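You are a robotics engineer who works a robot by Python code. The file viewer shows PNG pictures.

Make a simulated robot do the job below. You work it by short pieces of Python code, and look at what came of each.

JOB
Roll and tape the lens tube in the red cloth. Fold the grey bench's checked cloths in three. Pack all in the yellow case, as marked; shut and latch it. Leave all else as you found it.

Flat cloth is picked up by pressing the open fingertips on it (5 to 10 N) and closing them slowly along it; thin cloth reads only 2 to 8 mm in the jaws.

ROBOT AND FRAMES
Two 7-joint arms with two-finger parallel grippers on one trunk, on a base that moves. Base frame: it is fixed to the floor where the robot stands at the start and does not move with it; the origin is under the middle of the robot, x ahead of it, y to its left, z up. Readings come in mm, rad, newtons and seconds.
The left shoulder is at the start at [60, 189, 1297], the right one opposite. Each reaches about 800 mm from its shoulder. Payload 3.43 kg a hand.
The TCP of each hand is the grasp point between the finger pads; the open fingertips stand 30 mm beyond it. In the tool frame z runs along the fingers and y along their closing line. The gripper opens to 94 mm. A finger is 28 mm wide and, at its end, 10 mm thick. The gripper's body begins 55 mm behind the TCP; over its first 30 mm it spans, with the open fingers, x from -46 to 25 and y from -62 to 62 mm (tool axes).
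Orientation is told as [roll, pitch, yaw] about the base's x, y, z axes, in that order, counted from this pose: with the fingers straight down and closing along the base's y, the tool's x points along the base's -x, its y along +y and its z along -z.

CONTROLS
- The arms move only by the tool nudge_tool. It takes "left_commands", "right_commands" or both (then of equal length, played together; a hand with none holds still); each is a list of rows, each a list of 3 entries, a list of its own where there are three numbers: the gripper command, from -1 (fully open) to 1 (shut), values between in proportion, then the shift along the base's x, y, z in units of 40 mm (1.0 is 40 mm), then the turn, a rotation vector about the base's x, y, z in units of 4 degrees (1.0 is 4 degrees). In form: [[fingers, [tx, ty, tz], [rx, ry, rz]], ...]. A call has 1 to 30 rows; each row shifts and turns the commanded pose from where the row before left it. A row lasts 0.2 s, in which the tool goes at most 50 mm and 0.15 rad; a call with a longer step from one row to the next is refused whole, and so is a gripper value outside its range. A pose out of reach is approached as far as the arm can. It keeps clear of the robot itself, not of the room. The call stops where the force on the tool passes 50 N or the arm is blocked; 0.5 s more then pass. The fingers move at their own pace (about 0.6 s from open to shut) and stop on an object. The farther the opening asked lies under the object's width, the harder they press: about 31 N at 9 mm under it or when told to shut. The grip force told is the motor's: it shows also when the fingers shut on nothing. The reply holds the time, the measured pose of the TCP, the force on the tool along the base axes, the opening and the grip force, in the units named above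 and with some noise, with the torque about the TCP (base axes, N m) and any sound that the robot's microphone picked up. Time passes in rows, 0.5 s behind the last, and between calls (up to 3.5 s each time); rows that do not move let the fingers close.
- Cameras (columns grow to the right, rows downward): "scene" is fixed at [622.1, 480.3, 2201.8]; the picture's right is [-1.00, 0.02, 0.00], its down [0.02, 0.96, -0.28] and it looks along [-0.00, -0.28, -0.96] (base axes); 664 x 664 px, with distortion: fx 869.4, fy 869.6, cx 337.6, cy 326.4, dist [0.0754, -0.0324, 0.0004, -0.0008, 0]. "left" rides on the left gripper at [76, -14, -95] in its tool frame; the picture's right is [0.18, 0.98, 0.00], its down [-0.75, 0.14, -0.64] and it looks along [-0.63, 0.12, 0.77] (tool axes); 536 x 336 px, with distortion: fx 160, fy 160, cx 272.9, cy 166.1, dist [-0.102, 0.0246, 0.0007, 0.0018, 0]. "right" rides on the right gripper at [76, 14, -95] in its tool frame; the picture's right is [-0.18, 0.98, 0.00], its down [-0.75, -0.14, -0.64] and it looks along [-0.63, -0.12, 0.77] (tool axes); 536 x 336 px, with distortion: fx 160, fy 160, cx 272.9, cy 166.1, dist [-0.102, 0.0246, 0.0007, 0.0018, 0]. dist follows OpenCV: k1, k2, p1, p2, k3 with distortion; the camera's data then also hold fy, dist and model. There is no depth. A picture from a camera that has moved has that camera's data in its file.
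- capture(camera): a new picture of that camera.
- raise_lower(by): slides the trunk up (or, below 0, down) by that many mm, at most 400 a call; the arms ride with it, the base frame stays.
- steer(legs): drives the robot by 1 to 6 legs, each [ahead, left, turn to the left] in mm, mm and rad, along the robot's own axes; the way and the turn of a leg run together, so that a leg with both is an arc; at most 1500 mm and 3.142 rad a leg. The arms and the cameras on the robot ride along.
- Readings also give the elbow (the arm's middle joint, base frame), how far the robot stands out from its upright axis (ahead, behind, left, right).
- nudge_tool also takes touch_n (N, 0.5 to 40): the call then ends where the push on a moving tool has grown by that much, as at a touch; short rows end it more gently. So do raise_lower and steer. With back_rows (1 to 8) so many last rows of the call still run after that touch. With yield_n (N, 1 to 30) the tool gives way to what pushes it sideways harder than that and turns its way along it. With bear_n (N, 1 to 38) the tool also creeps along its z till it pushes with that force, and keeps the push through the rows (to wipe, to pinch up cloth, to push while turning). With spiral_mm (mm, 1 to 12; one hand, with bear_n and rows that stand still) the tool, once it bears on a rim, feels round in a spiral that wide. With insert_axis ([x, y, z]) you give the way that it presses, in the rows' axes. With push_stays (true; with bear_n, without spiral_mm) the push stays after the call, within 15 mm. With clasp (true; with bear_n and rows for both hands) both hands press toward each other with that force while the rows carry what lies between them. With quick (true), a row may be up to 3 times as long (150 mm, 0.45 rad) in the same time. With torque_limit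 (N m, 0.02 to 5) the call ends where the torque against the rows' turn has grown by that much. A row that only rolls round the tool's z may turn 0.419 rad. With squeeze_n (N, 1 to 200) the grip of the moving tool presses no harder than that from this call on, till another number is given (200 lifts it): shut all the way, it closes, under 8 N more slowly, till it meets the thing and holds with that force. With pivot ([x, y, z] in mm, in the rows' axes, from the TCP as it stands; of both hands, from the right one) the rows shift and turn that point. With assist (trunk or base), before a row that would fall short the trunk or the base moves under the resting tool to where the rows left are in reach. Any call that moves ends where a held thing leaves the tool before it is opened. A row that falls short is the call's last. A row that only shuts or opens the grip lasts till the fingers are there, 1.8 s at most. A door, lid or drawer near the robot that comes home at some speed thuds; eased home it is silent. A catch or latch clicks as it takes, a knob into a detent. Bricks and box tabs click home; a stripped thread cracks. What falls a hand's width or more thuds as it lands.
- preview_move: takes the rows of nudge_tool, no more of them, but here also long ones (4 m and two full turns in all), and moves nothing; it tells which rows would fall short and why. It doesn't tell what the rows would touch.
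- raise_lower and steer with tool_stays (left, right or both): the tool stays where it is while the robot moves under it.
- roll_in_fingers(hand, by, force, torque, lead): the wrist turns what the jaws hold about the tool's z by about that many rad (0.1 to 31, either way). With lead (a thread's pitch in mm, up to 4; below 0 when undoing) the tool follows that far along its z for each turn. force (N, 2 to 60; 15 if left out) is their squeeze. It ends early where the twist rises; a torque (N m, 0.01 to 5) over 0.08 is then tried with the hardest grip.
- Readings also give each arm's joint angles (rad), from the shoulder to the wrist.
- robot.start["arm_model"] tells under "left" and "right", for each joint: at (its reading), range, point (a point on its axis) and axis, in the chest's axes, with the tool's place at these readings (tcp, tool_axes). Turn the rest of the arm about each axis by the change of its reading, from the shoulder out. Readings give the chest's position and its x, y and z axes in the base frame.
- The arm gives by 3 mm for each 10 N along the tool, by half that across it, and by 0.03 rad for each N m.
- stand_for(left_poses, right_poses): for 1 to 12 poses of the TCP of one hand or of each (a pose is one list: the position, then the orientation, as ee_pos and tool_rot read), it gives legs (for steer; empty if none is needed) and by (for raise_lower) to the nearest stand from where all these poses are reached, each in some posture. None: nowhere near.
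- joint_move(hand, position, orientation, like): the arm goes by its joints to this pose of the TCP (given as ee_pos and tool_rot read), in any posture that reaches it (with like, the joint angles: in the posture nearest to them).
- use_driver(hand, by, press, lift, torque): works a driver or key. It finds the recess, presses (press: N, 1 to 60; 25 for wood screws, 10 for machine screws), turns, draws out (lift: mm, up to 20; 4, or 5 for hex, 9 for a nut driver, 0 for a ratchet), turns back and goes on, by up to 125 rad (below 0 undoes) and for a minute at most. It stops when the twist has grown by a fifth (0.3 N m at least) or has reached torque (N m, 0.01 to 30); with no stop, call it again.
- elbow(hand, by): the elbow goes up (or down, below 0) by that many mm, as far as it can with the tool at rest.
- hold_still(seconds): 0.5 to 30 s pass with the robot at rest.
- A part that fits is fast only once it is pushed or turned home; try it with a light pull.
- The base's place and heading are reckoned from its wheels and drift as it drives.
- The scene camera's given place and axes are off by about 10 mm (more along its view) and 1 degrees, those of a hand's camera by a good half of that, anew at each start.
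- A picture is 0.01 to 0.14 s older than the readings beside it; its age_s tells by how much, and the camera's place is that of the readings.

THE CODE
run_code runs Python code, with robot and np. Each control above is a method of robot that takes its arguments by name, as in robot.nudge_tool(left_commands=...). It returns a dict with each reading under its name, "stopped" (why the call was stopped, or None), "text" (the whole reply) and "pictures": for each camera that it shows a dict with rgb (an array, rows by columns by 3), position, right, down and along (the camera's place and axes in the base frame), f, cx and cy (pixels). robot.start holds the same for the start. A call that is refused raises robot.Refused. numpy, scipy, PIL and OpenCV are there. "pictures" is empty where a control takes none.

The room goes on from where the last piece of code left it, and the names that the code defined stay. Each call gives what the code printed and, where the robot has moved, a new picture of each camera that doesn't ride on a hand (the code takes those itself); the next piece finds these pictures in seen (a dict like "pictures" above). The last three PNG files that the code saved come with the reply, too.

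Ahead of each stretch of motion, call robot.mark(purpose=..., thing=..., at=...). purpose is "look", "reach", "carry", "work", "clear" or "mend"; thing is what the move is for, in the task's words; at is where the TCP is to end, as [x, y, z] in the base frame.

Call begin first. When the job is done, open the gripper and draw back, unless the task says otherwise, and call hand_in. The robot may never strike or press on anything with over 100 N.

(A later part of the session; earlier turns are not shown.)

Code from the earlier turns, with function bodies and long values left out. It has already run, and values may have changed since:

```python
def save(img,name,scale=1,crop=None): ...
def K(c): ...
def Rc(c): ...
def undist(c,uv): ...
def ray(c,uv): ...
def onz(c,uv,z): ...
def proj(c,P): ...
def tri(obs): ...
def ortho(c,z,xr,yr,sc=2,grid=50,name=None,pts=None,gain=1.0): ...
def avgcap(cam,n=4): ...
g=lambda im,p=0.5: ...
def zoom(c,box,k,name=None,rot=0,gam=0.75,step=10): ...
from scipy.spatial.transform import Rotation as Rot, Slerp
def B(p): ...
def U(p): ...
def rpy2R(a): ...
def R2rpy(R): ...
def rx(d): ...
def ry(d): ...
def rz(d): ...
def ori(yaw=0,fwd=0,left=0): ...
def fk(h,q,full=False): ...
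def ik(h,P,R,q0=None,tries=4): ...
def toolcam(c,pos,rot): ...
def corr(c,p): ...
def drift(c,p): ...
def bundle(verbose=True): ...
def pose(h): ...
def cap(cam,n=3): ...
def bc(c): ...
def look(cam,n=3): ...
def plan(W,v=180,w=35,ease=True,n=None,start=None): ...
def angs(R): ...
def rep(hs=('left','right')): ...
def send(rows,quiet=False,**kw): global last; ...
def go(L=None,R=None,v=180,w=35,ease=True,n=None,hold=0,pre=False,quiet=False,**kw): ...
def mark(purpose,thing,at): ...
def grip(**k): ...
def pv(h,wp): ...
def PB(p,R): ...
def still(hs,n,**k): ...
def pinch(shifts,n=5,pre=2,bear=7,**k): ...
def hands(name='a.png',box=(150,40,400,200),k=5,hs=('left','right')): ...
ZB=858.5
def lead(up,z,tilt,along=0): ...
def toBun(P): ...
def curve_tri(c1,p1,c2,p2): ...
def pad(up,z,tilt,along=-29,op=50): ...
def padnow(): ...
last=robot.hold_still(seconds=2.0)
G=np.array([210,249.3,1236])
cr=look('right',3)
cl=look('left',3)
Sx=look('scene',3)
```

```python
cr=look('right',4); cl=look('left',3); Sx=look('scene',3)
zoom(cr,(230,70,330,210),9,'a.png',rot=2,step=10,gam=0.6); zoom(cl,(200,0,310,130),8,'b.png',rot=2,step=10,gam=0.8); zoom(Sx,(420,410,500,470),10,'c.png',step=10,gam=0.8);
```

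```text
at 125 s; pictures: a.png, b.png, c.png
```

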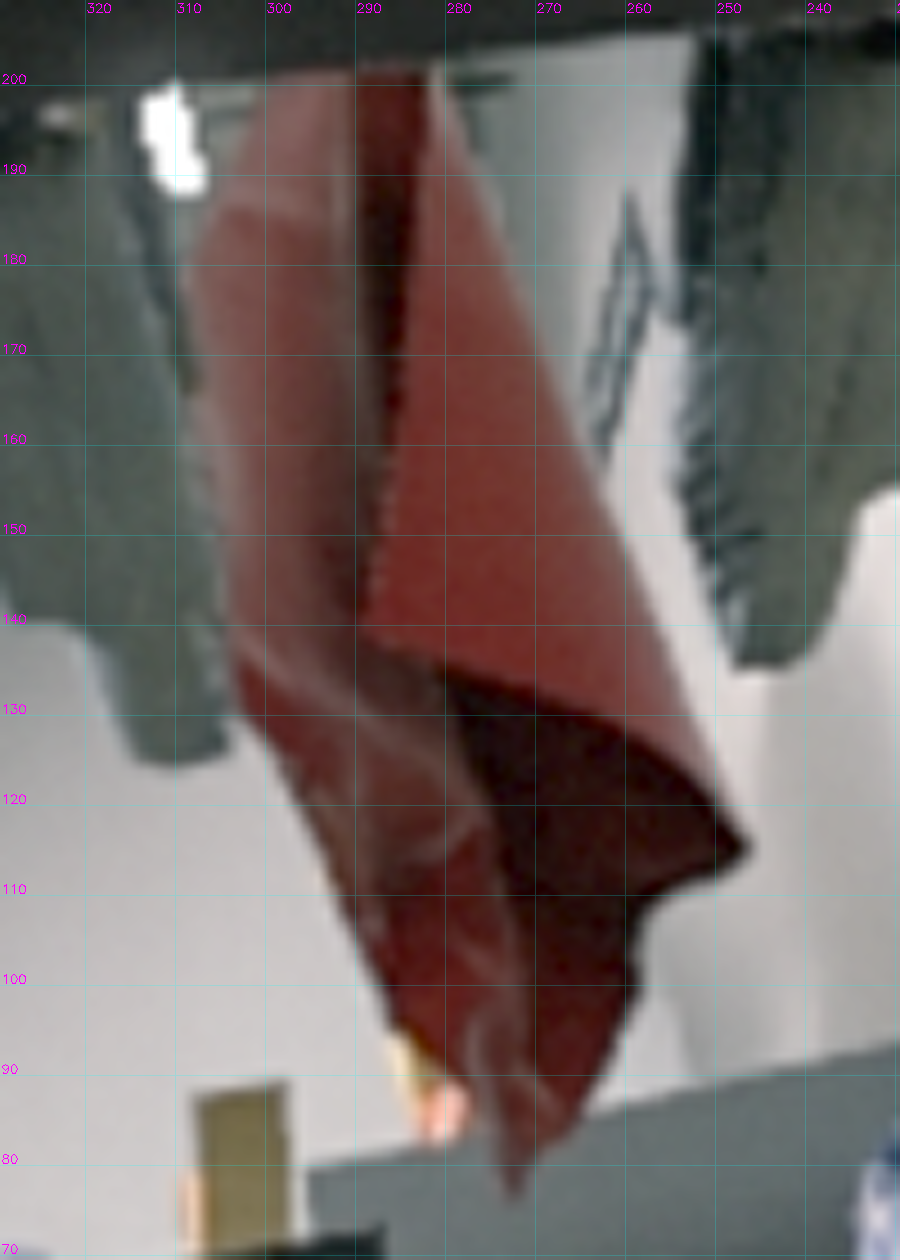

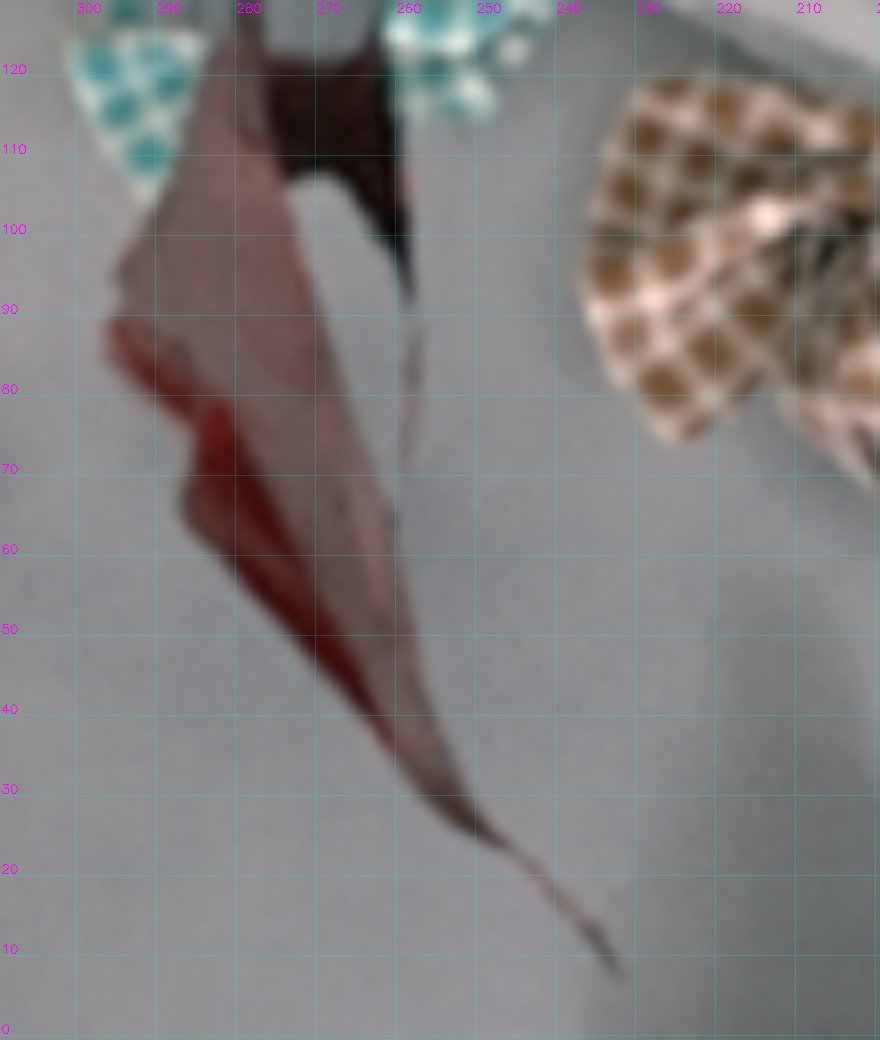

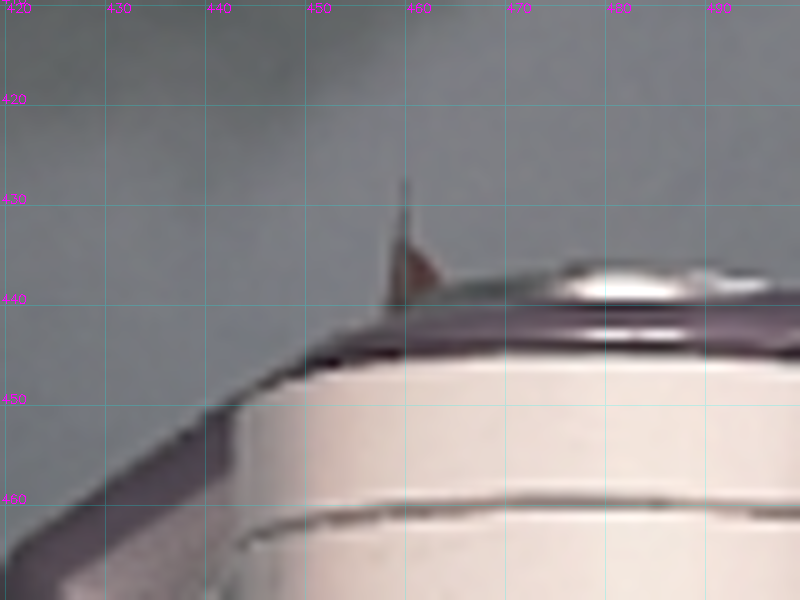

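```python
G=np.array([214.5,264.5,1237])
P,e=tri([(Sx,(460,427)),(cl,(231.5,6.5))]); print('NL',P,e,np.linalg.norm(P-G),proj(cr,P))
P,e=tri([(Sx,(460,427)),(cr,(303,137))]); print('NL',P,e,np.linalg.norm(P-G),proj(cl,P))
for t in (170,190,210,230,250):
    P=cr['position']+ray(cr,(289,139))[0]*t; print('FR?',P.round(0),np.linalg.norm(P-G).round(0),proj(cl,P).round(0))
print(cr['position'])
```

```text
NL [ 161.7  144.3 1024.7] [0.4, 0.4] 249.61404207295706 [[317.57889389 127.84522224]]
NL [ 170.9  146.9 1035.2] [7.8, 7.8] 237.60042087504806 [[228.48382337  12.87465808]]
FR? [ 195.  127. 1028.] 251.0 [[211.  20.]]
FR? [ 195.  146. 1033.] 237.0 [[221.  29.]]
FR? [ 195.  165. 1039.] 223.0 [[231.  37.]]
FR? [ 195.  184. 1044.] 210.0 [[241.  45.]]
FR? [ 195.  204. 1049.] 198.0 [[251.  53.]]
[195.16745908 -37.15724573 982.41322698]
at 125 s; pictures: none, as the robot has not moved
```

```python
Ra=rz(-10)@ori(90,0,80)
mark('mend','red cloth',(158,85,1052))
go(R=[((158,85,1052),Ra,46)],v=80)
cr=look('right',4); cl=look('left',2); Sx=look('scene',2)
zoom(cr,(220,70,340,210),9,'a.png',rot=2,step=10,gam=0.6); zoom(cl,(200,0,310,130),6,'b.png',rot=2,step=10,gam=0.8); zoom(Sx,(420,370,520,470),8,'c.png',step=10,gam=0.8);
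```

```text
right p [ 158.7   84.2 1052.1] yaw/fwd/left [88.3  9.8 79.7] F [-0.4 -0.6  1. ] open 46.6 grip 0.1
t 126.9 stopped: None [] [("right joints allow a turn about the tool's z of", [3.142, -2.793])]
at 128 s; pictures: scene, a.png, b.png, c.png
```

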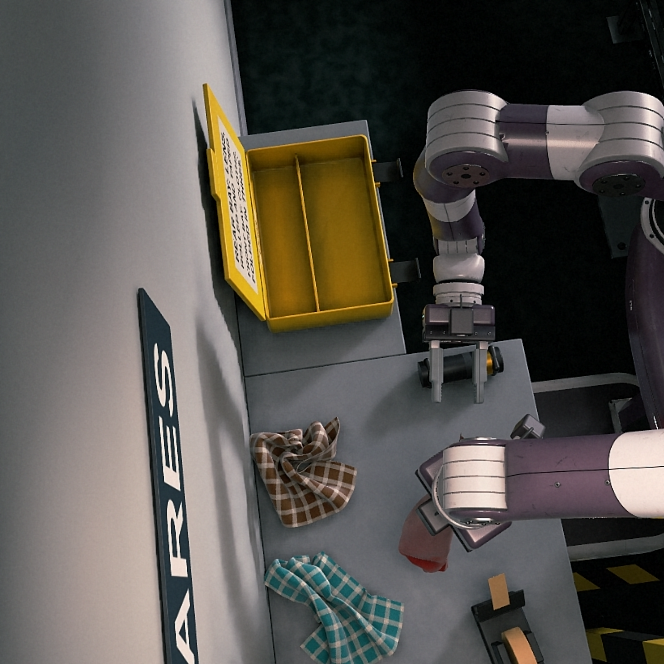

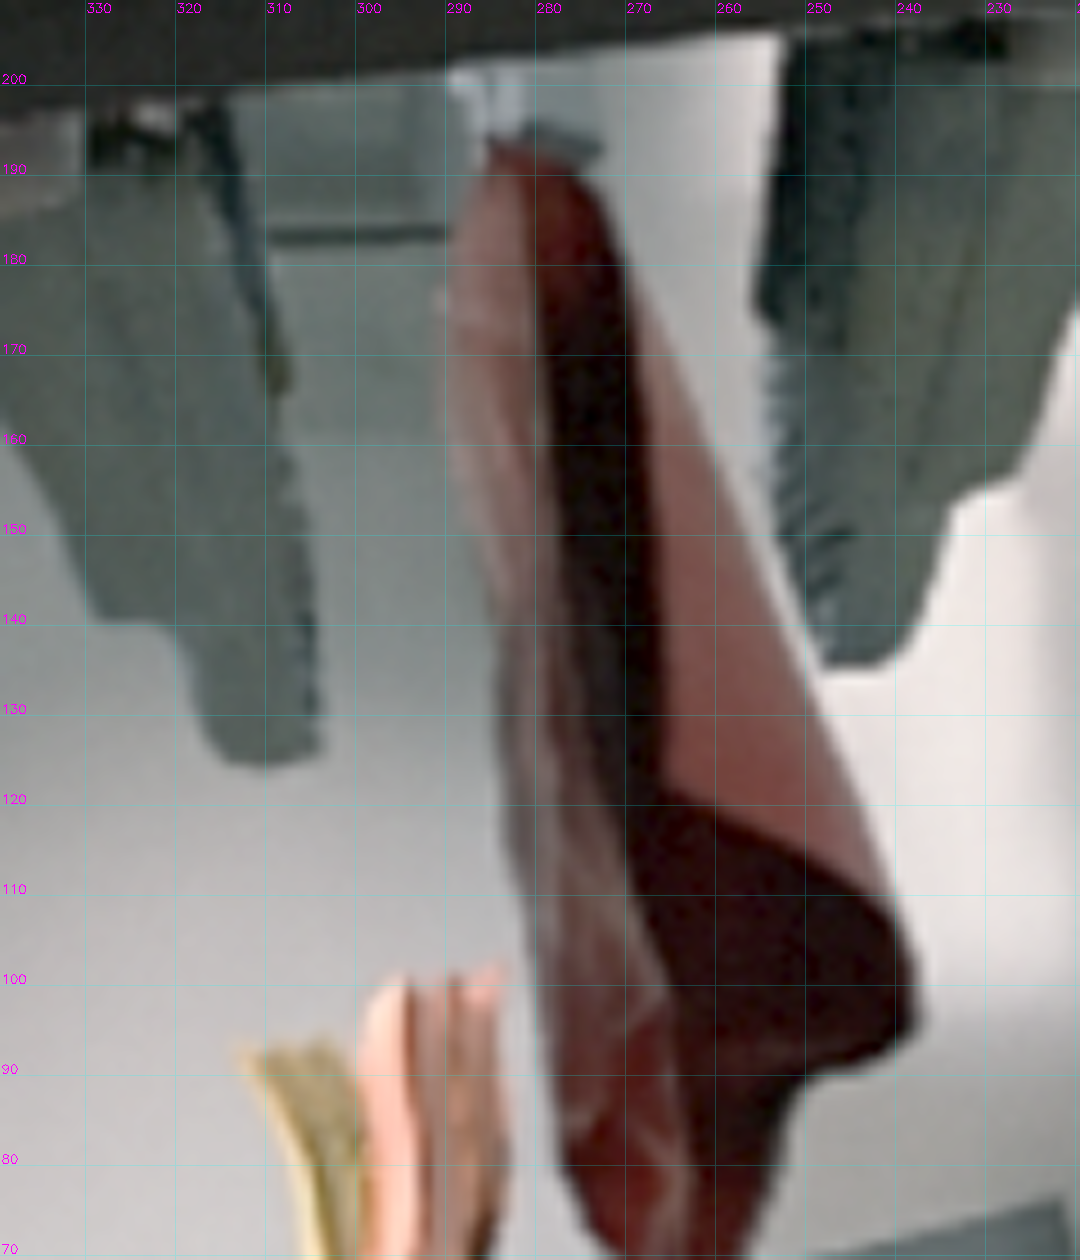

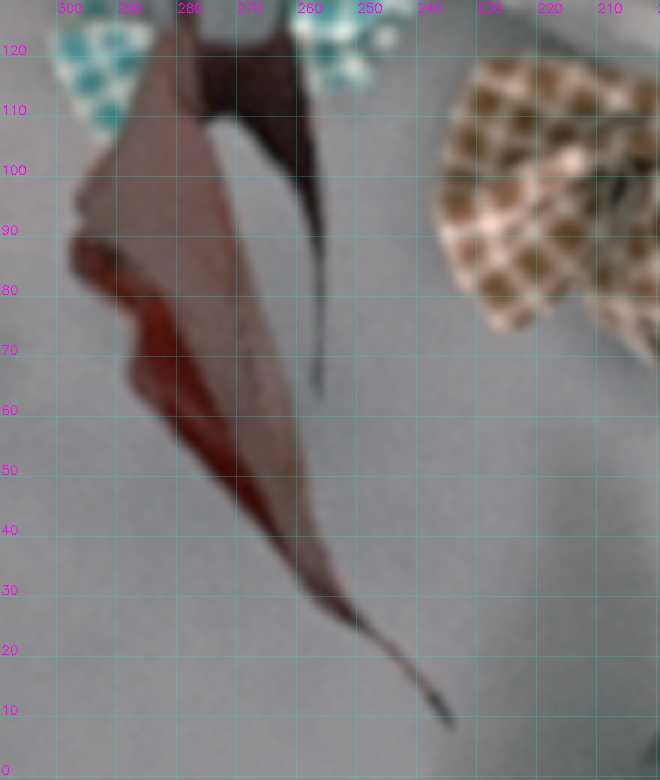

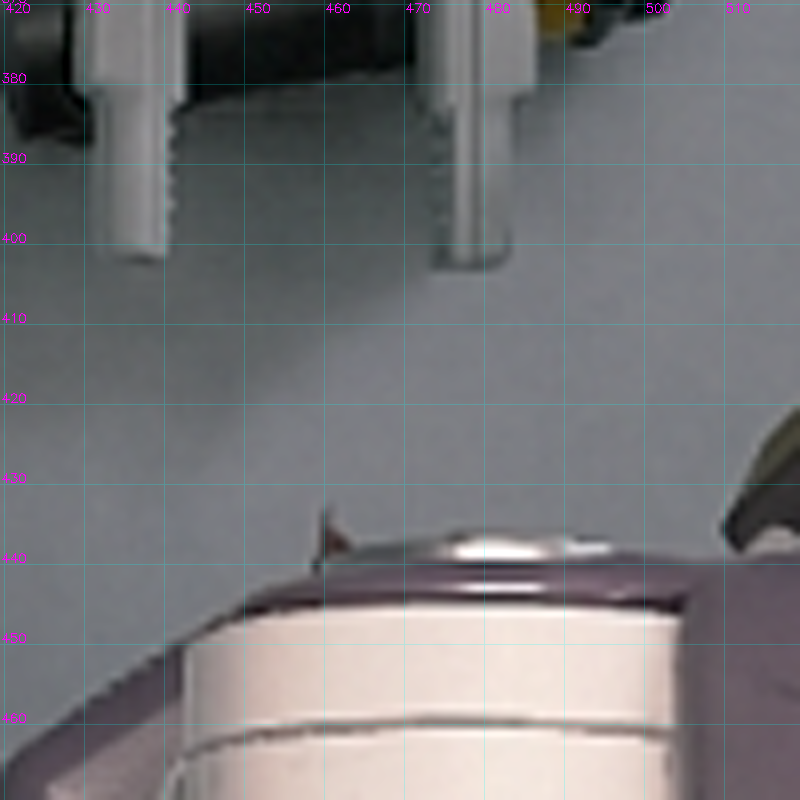

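```python
for z in (1025,1035,1045,1055,1065):
    P=onz(Sx,(460.2,433),z); Q=onz(cl,(233.5,8.5),z); print(z,P.round(0),Q.round(0),np.linalg.norm(P-G).round(0),proj(cr,P).round(0))
p,R=pose('right'); print('tips in scene',proj(Sx,[p+R@[0,23.3,30],p+R@[0,-23.3,30]]).round(1))
im=cr['rgb'][85:160,262:300].astype(float); im=(im-im.min())/(np.percentile(im,97)-im.min()); save((np.clip(np.rot90(im,2),0,1)*255).astype(np.uint8),'a.png',12)
```

```text
1025 [ 163.  152. 1025.] [ 162.  148. 1025.] 245.0 [[283. 109.]]
1035 [ 164.  154. 1035.] [ 162.  151. 1035.] 236.0 [[283. 118.]]
1045 [ 166.  155. 1045.] [ 162.  153. 1045.] 226.0 [[283. 127.]]
1055 [ 167.  157. 1055.] [ 162.  155. 1055.] 217.0 [[283. 135.]]
1065 [ 169.  159. 1065.] [ 162.  157. 1065.] 207.0 [[284. 143.]]
tips in scene [[473.6 403.2]
 [439.6 401.7]]
at 128 s; pictures: a.png
```

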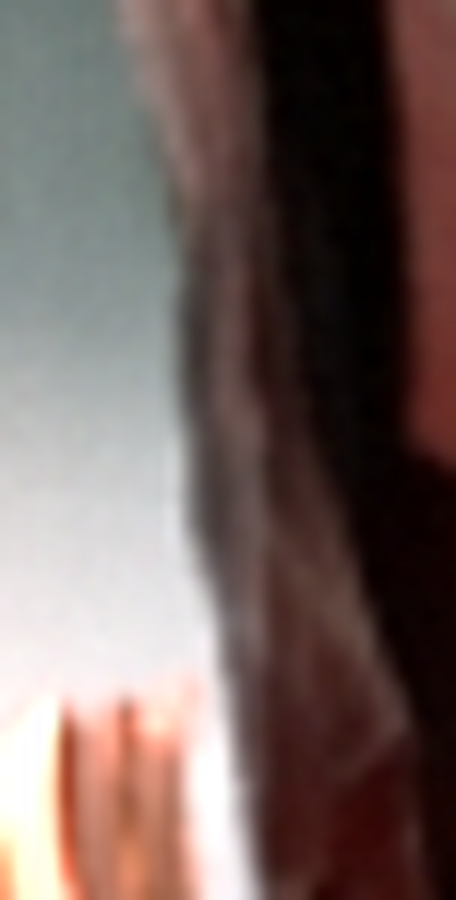

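```python
mark('mend','red cloth',(164,146,1054))
go(R=[((164,146,1054),Ra,36)],v=70,quiet=True)
cr0=look('right',2)
grip(right=0)
cr=look('right',2); cl=look('left',2)
save(np.hstack([zoom(c,(230,70,340,210),6,rot=2,step=50,gam=0.6) for c in (cr0,cr)]),'a.png'); zoom(cl,(170,0,310,130),6,'b.png',rot=2,step=50,gam=0.8);
```

```text
right p [ 164.1  146.9 1054.2] yaw/fwd/left [88.   9.8 80.2] F [-0.6 -0.9  1. ] open 1.6 grip 31.5
t 131.3 stopped: None [] [('left_mean force', [0.54, -0.03, 0.1]), ('right_mean force', [-0.37, -0.99, 0.89]), ("right joints allow a turn about the tool's z of", [3.142, -2.793])]
at 133 s; pictures: scene, a.png, b.png
```

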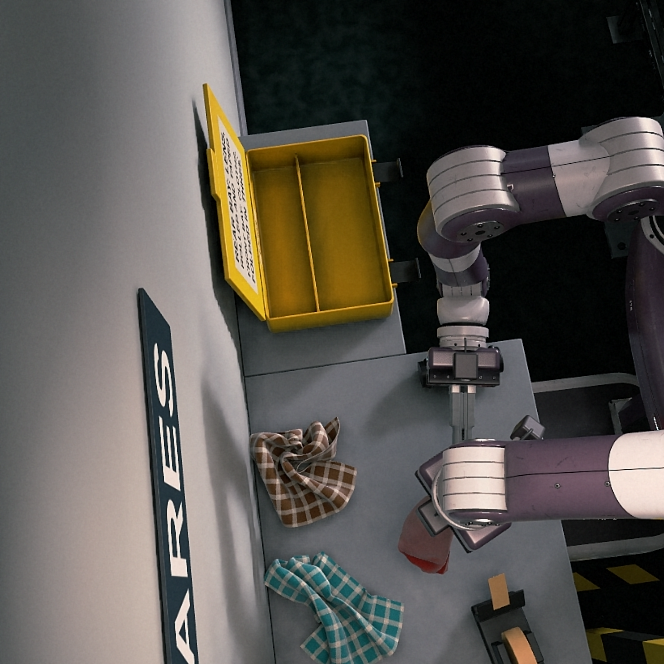

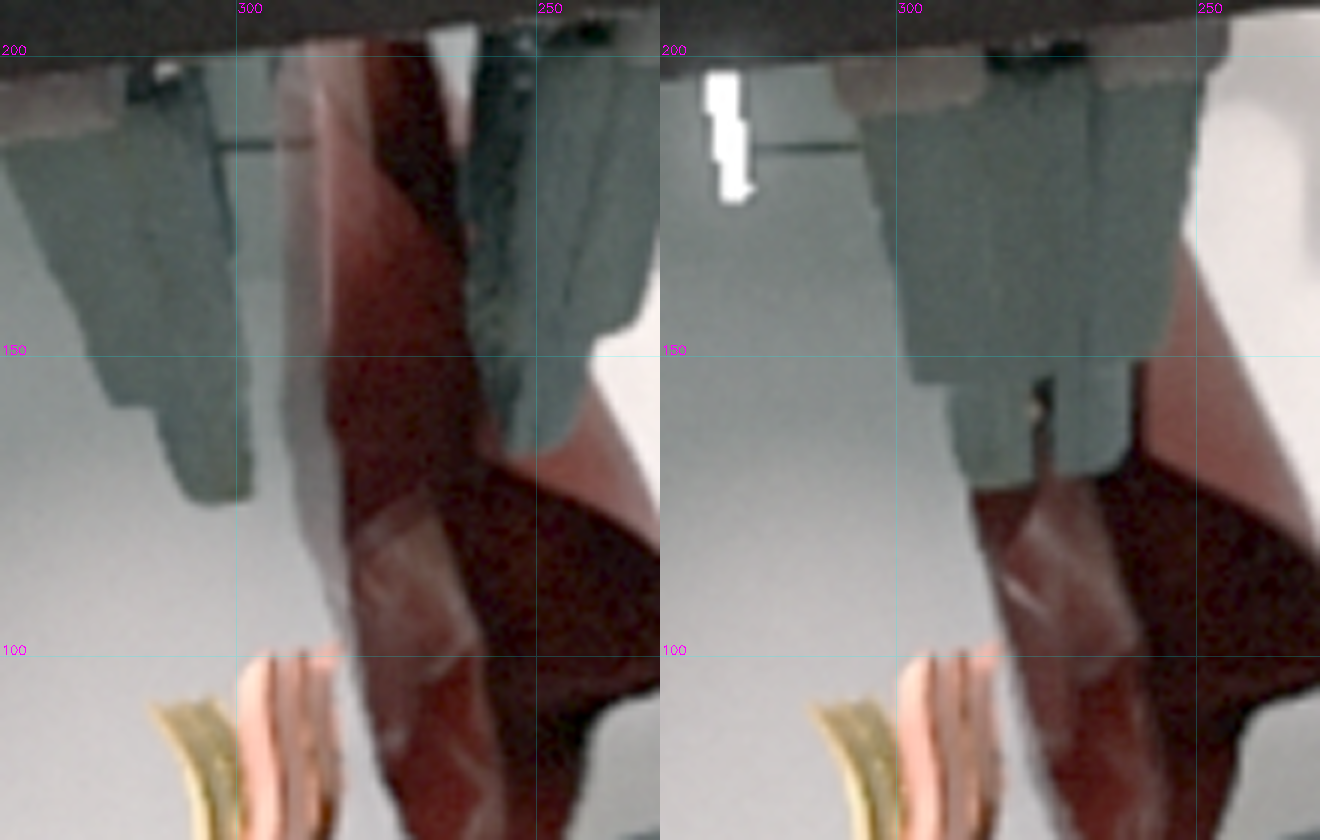

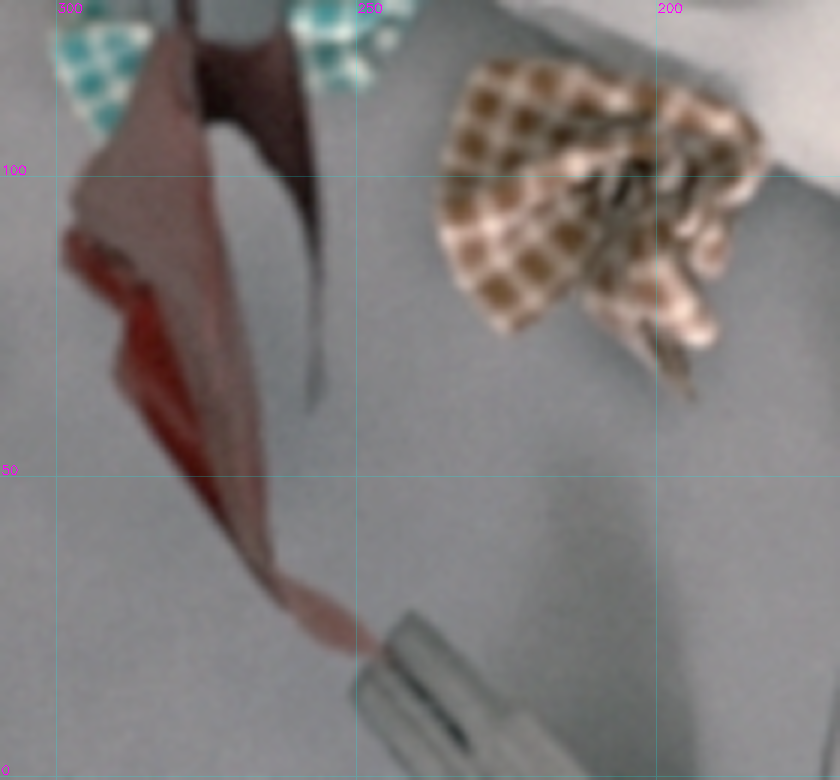

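```python
def pvb(L,R):
    rows,_=plan({'left':L,'right':R},240,42,False)
    N=len(rows['left'])
    if N>30:
        k=-(-N//30)
        for h in rows:
            rr=rows[h]; o=[]
            for i in range(0,len(rr),k):
                ch=rr[i:i+k]; r=Rot.identity()
                for x in ch: r=Rot.from_rotvec(np.radians(4)*np.array(x[2]))*r
                o.append([ch[-1][0],np.sum([x[1] for x in ch],0).tolist(),(r.as_rotvec()/np.radians(4)).tolist()])
            rows[h]=o
    return str(len(rows['left']))+' '+robot.preview_move(left_commands=rows['left'],right_commands=rows['right'])['text']
L1=[((255,255,1195),ori(20)),((272,235,1140),ori(15))]; R1=[((130,150,1100),rz(-30)@ori(90,0,45)),((95,160,1140),rz(-66)@ori(90,0,15))]
print(pvb(L1,R1))
print('to -v',pvb(L1+[((272,280,1120),ori(0)),((272,170,1000),),((272,70,900),)],R1+[((66,280,1120),ori(0)),((66,170,1000),),((66,70,900),)]))
print('to +v',pvb(L1+[((272,70,1120),ori(0)),((272,170,1000),),((272,270,900),)],R1+[((66,70,1120),ori(0)),((66,170,1000),),((66,270,900),)]))
```

```text
11 every row is in reach
to -v 25 every row is in reach
to +v 28 left hand would fall short: row 28 (row 28: the arm would meet the other arm; short by 24.0 mm and 0.0 rad; another posture of the arm reaches the last pose; with assist the robot looks for a place from which the rows are in reach)
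at 133 s; pictures: scene
```

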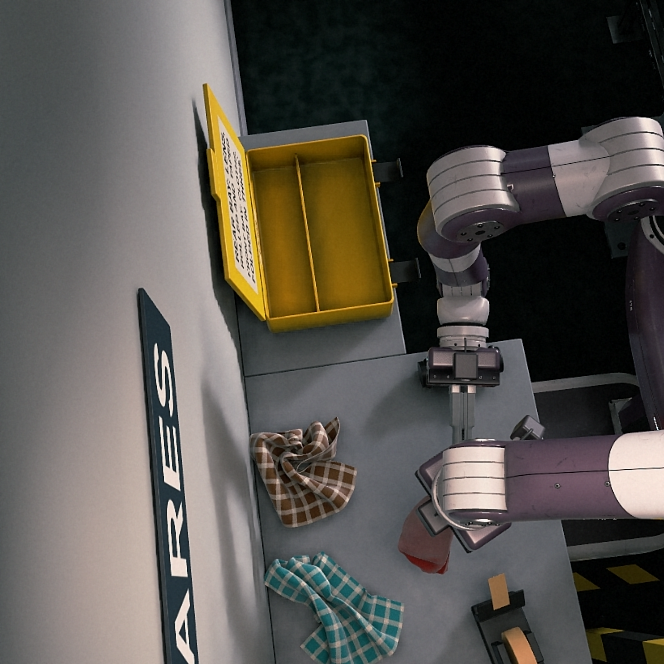

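```python
eL=np.array([14,0,24.]); eR=np.array([-14,0,28.])
def exits():
    pl,Rl=pose('left'); pr,Rr=pose('right'); return pl+Rl@eL, pr+Rr@eR
def pairpath(mid1,dir1,Rl1,Rr1,dist,n=5,sag=0):
    a,b=exits(); m0=(a+b)/2; d0=(a-b); L0=np.linalg.norm(d0); d0/=L0; dir1=np.array(dir1,float); dir1/=np.linalg.norm(dir1)
    sl=Slerp([0,1],Rot.from_matrix([pose('left')[1],Rl1])); sr=Slerp([0,1],Rot.from_matrix([pose('right')[1],Rr1]))
    ax=np.cross(d0,dir1); ang=np.arctan2(np.linalg.norm(ax),d0@dir1); ax/=np.linalg.norm(ax)+1e-9
    Lw=[];Rw=[]
    for t in np.linspace(0,1,n+1)[1:]:
        d=Rot.from_rotvec(ax*ang*t).apply(d0); m=m0+(np.array(mid1)-m0)*t; Ln=L0+(dist-L0)*t-sag*np.sin(np.pi*t)
        Rl=sl(t).as_matrix(); Rr=sr(t).as_matrix()
        Lw.append((m+d*Ln/2-Rl@eL,Rl)); Rw.append((m-d*Ln/2-Rr@eR,Rr))
    return Lw,Rw
a,b=exits(); print(a,b,np.linalg.norm(a-b))
Lw,Rw=pairpath((168,275,1125),(1,0,0),ori(0),ori(0),182,sag=8)
print(pvb(Lw,Rw))
mark('mend','red cloth',Rw[-1][0])
go(L=Lw,R=Rw,v=110,w=38)
pl,_=pose('left'); pr,_=pose('right')
go(L=[(pl+[14,0,0],)],R=[(pr-[14,0,0],)],v=10,ease=False,touch_n=1.2)
a,b=exits(); print(np.linalg.norm(a-b))
cs=hands(box=(130,0,430,200),k=3.5)
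```

```text
[ 202.70824283  259.50069294 1236.47234802] [ 169.38659227  176.4262554  1063.3289248 ] 194.91110684926932
13 right hand would fall short: row 8, 9, 10, 11, 12, 13 (row 8: the arm would meet the robot's body; short by 12.0 mm and 0.122 rad; another posture of the arm reaches the last pose; with assist the robot looks for a place from which the rows are in reach)
left p [ 265.6  275.2 1201.1] yaw/fwd/left [10.3 -0.1 -0.2] F [0.5 0.  0.5] open 1.6 grip 31.3
right p [  82.7  209.1 1103.6] yaw/fwd/left [36.1 20.3 32.1] F [-0.5 -0.6  0.6] open 1.6 grip 30.6
t 136.3 stopped: None [] [("right joints allow a turn about the tool's z of", [0.0, -3.491]), ("left joints allow a turn about the tool's z of", [3.316, -2.618]), ('right hand out of reach, approached as far as the arm can', "row 10 (row 10: the arm would meet the robot's body; short by 8.0 mm and 0.087 rad)")]
left p [ 278.7  274.4 1201.6] yaw/fwd/left [10.3 -0.1 -0.2] F [-0.3 -0.3  0.1] open 1.6 grip 31.1
right p [  81.5  209.  1103.9] yaw/fwd/left [36.1 20.3 32.1] F [ 0.3 -0.2  0.8] open 1.6 grip 31.4
t 138.8 stopped: stopped in row 7 (left hand): the force on the tool changed by as much as was asked; the commanded pose now lies on the row's line, as far along as the tool got [] [('stopped in row 7 (left hand)', "the force on the tool changed by as much as was asked; the commanded pose now lies on the row's line, as far along as the tool got"), ("right joints allow a turn about the tool's z of", [0.0, -3.491]), ("left joints allow a turn about the tool's z of", [3.316, -2.618])]
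190.5442461902156
at 139 s; pictures: scene, a.png
```

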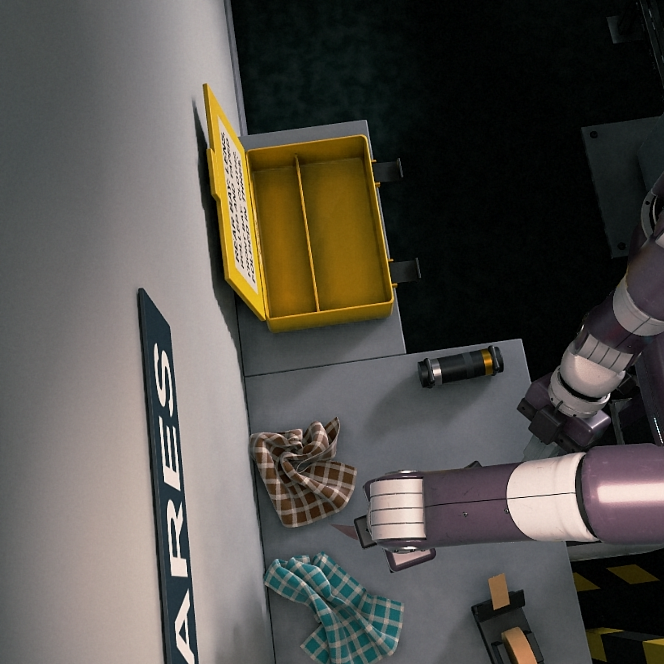

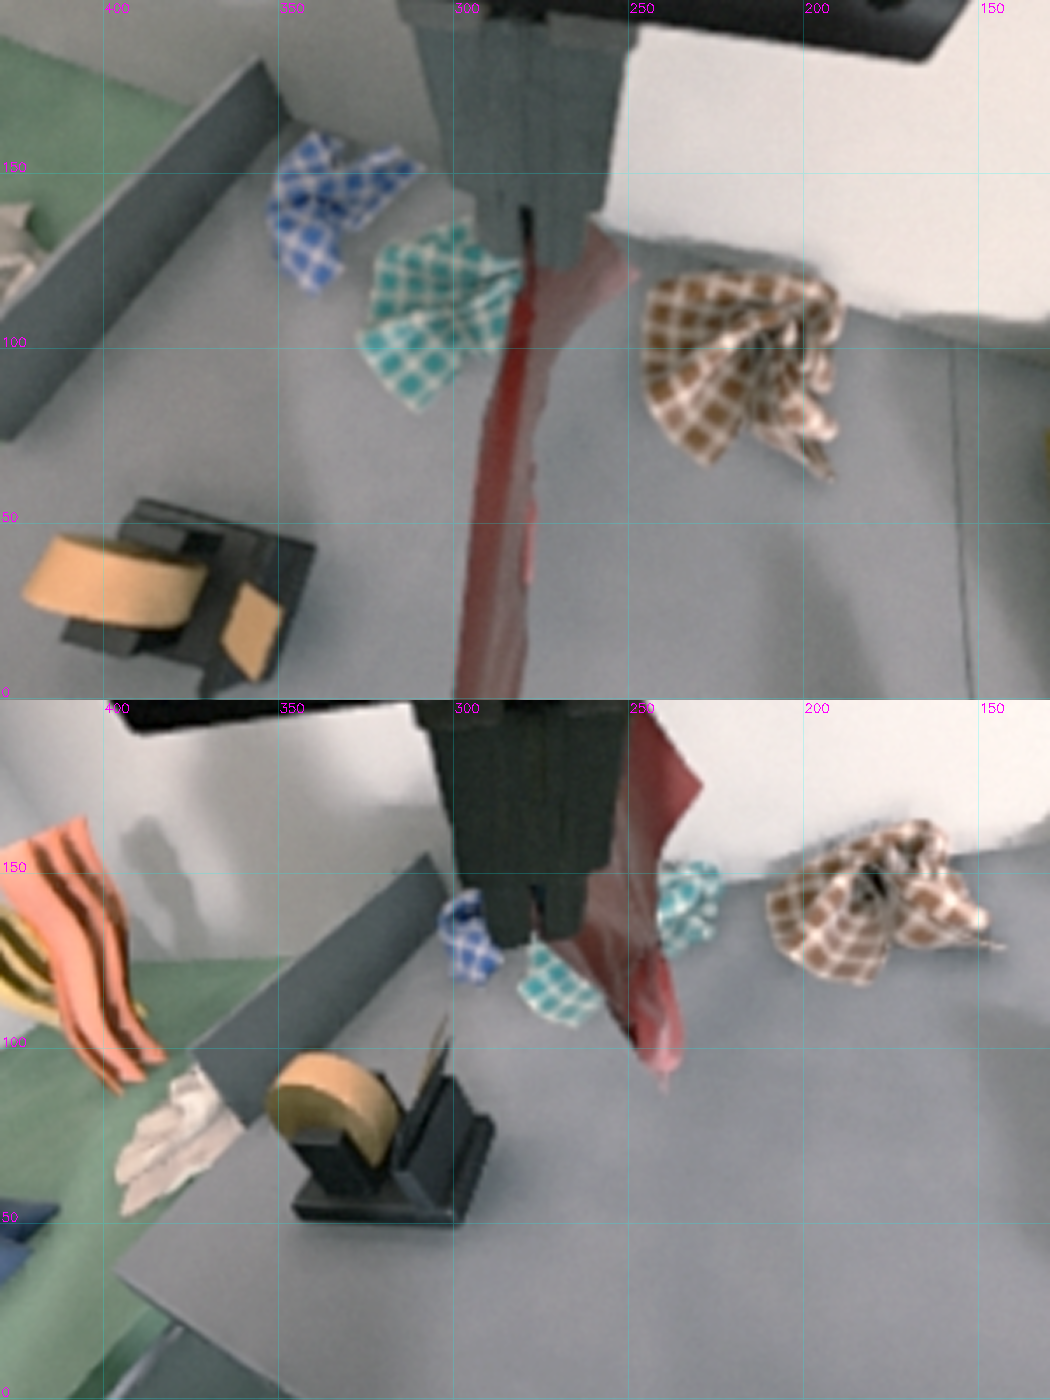

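```python
def ok(L=None,R=None):
    t=pvb(L,R) if (L and R) else (pv('left',L) if L else pv('right',R))
    if 'every row is in reach' not in t: print('PREVIEW:',t); return False
    return True
def run(L=None,R=None,**k):
    if not ok(L,R): raise RuntimeError('preview')
    return go(L=L,R=R,**k)
print(last['right_joint angles'],last['left_joint angles'],U(last['chest position']))
for mid in [(200,255,1110),(190,275,1100),(175,275,1090),(210,275,1115)]:
    Lw,Rw=pairpath(mid,(1,0,0),ori(0),ori(0),180,sag=5); print(mid,ok(Lw,Rw))
```

```text
[-0.777, 0.372, 0.405, 2.36, -0.197, -0.651, 0.436] [-0.105, 0.525, 0.087, 1.63, 0.005, 0.901, 0.291] [-212.98629122  136.97959612 1300.6       ]
(200, 255, 1110) True
PREVIEW: 6 right hand would fall short: row 1, 2, 3 (row 1: the arm would meet the robot's body; short by 12.0 mm and 0.14 rad; another posture of the arm reaches the last pose; with assist the robot looks for a place from which the rows are in reach)
(190, 275, 1100) False
PREVIEW: 6 right hand would fall short: row 1, 2, 3, 4, 5, 6 (row 1: the arm would meet the robot's body; short by 12.0 mm and 0.14 rad; another posture of the arm reaches the last pose; with assist the robot looks for a place from which the rows are in reach)
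(175, 275, 1090) False
(210, 275, 1115) True
at 139 s; pictures: scene
```

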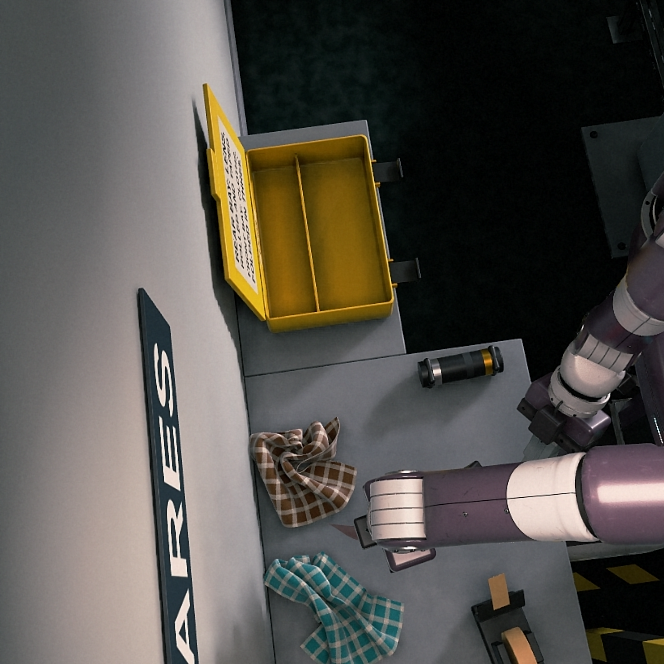

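```python
Lw,Rw=pairpath((200,255,1115),(1,0,0),ori(0),ori(0),180,sag=5)
mark('mend','red cloth',Rw[-1][0])
run(Lw,Rw,v=90,w=35,quiet=True)
pl,_=pose('left'); pr,_=pose('right')
run([(pl+[16,0,0],)],[(pr-[16,0,0],)],v=10,ease=False,touch_n=1.5)
a,b=exits(); print(np.linalg.norm(a-b))
cs=hands(box=(130,0,430,200),k=3.5)
```

```text
left p [ 308.2  254.8 1139. ] yaw/fwd/left [ 0.  -0.   0.1] F [-0.5 -0.  -0.1] open 1.6 grip 30.9
right p [  91.7  254.  1143.5] yaw/fwd/left [ 0.2  0.  -0.1] F [ 1.4  0.3 -0.3] open 1.6 grip 30.5
t 143.9 stopped: stopped in row 5 (left hand): the force on the tool changed by as much as was asked; the commanded pose now lies on the row's line, as far along as the tool got [] [('stopped in row 5 (left hand)', "the force on the tool changed by as much as was asked; the commanded pose now lies on the row's line, as far along as the tool got"), ("right joints allow a turn about the tool's z of", [2.094, -3.84]), ("left joints allow a turn about the tool's z of", [3.142, -2.793])]
188.56559349819312
at 145 s; pictures: scene, a.png
```

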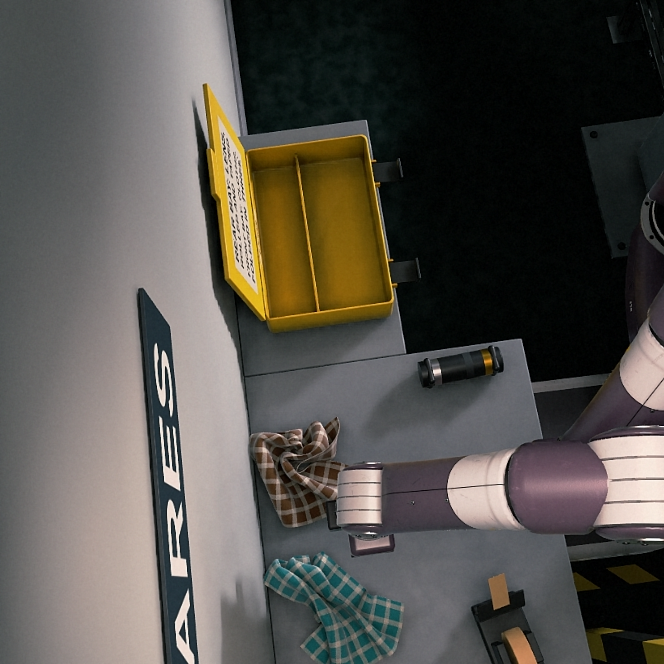

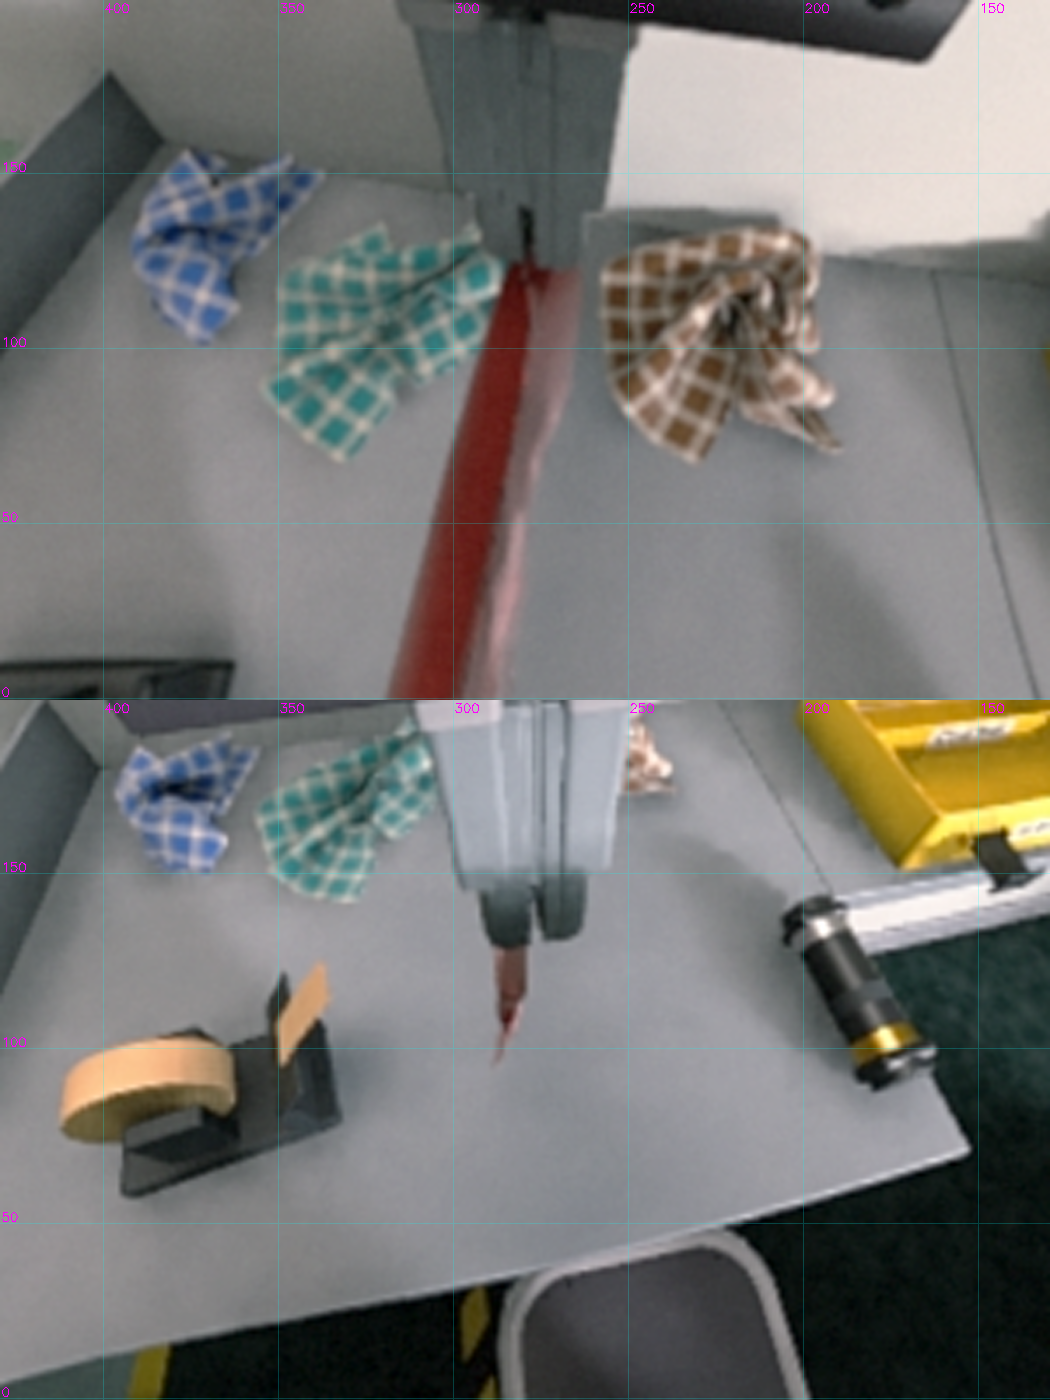

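```python
def tipw(tip,R,op=None): return (np.array(tip,float)-R@[0,0,30.],R,op)
def layw(u,dz): 
    return [tipw((u+14,292,ZB+228+dz),ori(0)),tipw((u+4,278,ZB+198+dz),ori(0)),tipw((u,185,ZB+105+dz),ori(0,0,14)),tipw((u,110,ZB+32+dz),ori(0,0,30)),tipw((u,84,ZB+9),ori(0,0,36))]
Lw=layw(274,-2); Rw=layw(59,2)
mark('mend','red cloth',Rw[-1][0])
run(Lw,Rw,v=[70,70,110,110,60])
Sx=look('scene'); ortho(Sx,ZB+1,(20,340),(-30,380),3,grid=20,gain=1.6,name='b.png');
cs=hands(box=(130,0,530,200),k=3)
```

```text
PREVIEW: 8 left hand would fall short: row 7, 8 (row 7: joint 6 at its end (1 is at the shoulder); short by 29.0 mm and 0.07 rad; the last pose is in reach with the trunk moved by -150.0 mm; with assist the robot looks for a place from which the rows are in reach)
Traceback (most recent call last):
  File "code56", line 7, in <module>
    run(Lw,Rw,v=[70,70,110,110,60])
    ~~~^^^^^^^^^^^^^^^^^^^^^^^^^^^^
  File "code54", line 7, in run
    if not ok(L,R): raise RuntimeError('preview')
                    ^^^^^^^^^^^^^^^^^^^^^^^^^^^^^
RuntimeError: preview
at 145 s; pictures: scene
```

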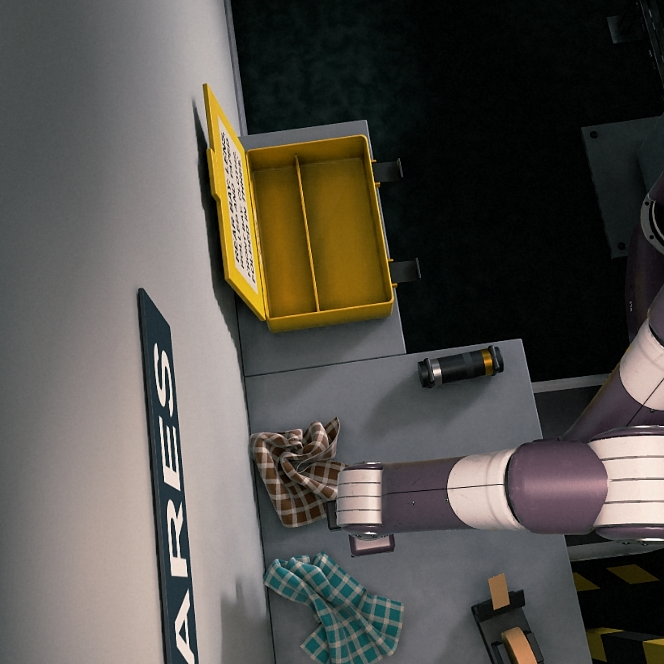

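```python
def layw(u,dz,T): 
    return [tipw((u+14,292,ZB+228+dz),ori(0)),tipw((u+4,278,ZB+198+dz),ori(0)),tipw((u,185,ZB+105+dz),ori(0,0,T*.4)),tipw((u,110,ZB+32+dz),ori(0,0,T*.83)),tipw((u,84,ZB+9),ori(0,0,T))]
Rw=layw(59,2,36)
for T in (26,20,14,8):
    Lw=layw(274,-2,T)
    if ok(Lw,Rw): print(T); break
mark('mend','red cloth',Rw[-1][0])
run(Lw,Rw,v=[70,70,110,110,60])
Sx=look('scene'); ortho(Sx,ZB+1,(20,340),(-30,380),3,grid=20,gain=1.6,name='b.png');
cs=hands(box=(130,0,530,200),k=3)
```

```text
PREVIEW: 8 left hand would fall short: row 8 (row 8: joint 3, 6 at its end (1 is at the shoulder); short by 33.0 mm and 0.07 rad; the last pose is in reach with the trunk moved by -100.0 mm; with assist the robot looks for a place from which the rows are in reach)
PREVIEW: 8 left hand would fall short: row 8 (row 8: joint 6 at its end (1 is at the shoulder); short by 9.0 mm and 0.017 rad; the last pose is in reach with the trunk moved by -50.0 mm; with assist the robot looks for a place from which the rows are in reach)
14
left p [273.6  76.7 896.6] yaw/fwd/left [-0.3  0.1 14. ] F [-1.4 -0.1  0.2] open 1.6 grip 30.8
right p [ 59.9  66.8 895.3] yaw/fwd/left [ 0.5  0.6 35.4] F [ 0.7  7.8 15.9] open 1.6 grip 31.0
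t 149.8 stopped: None [] [("right joints allow a turn about the tool's z of", [5.236, -1.396]), ("left joints allow a turn about the tool's z of", [3.665, -2.094])]
at 150 s; pictures: scene, b.png, a.png
```

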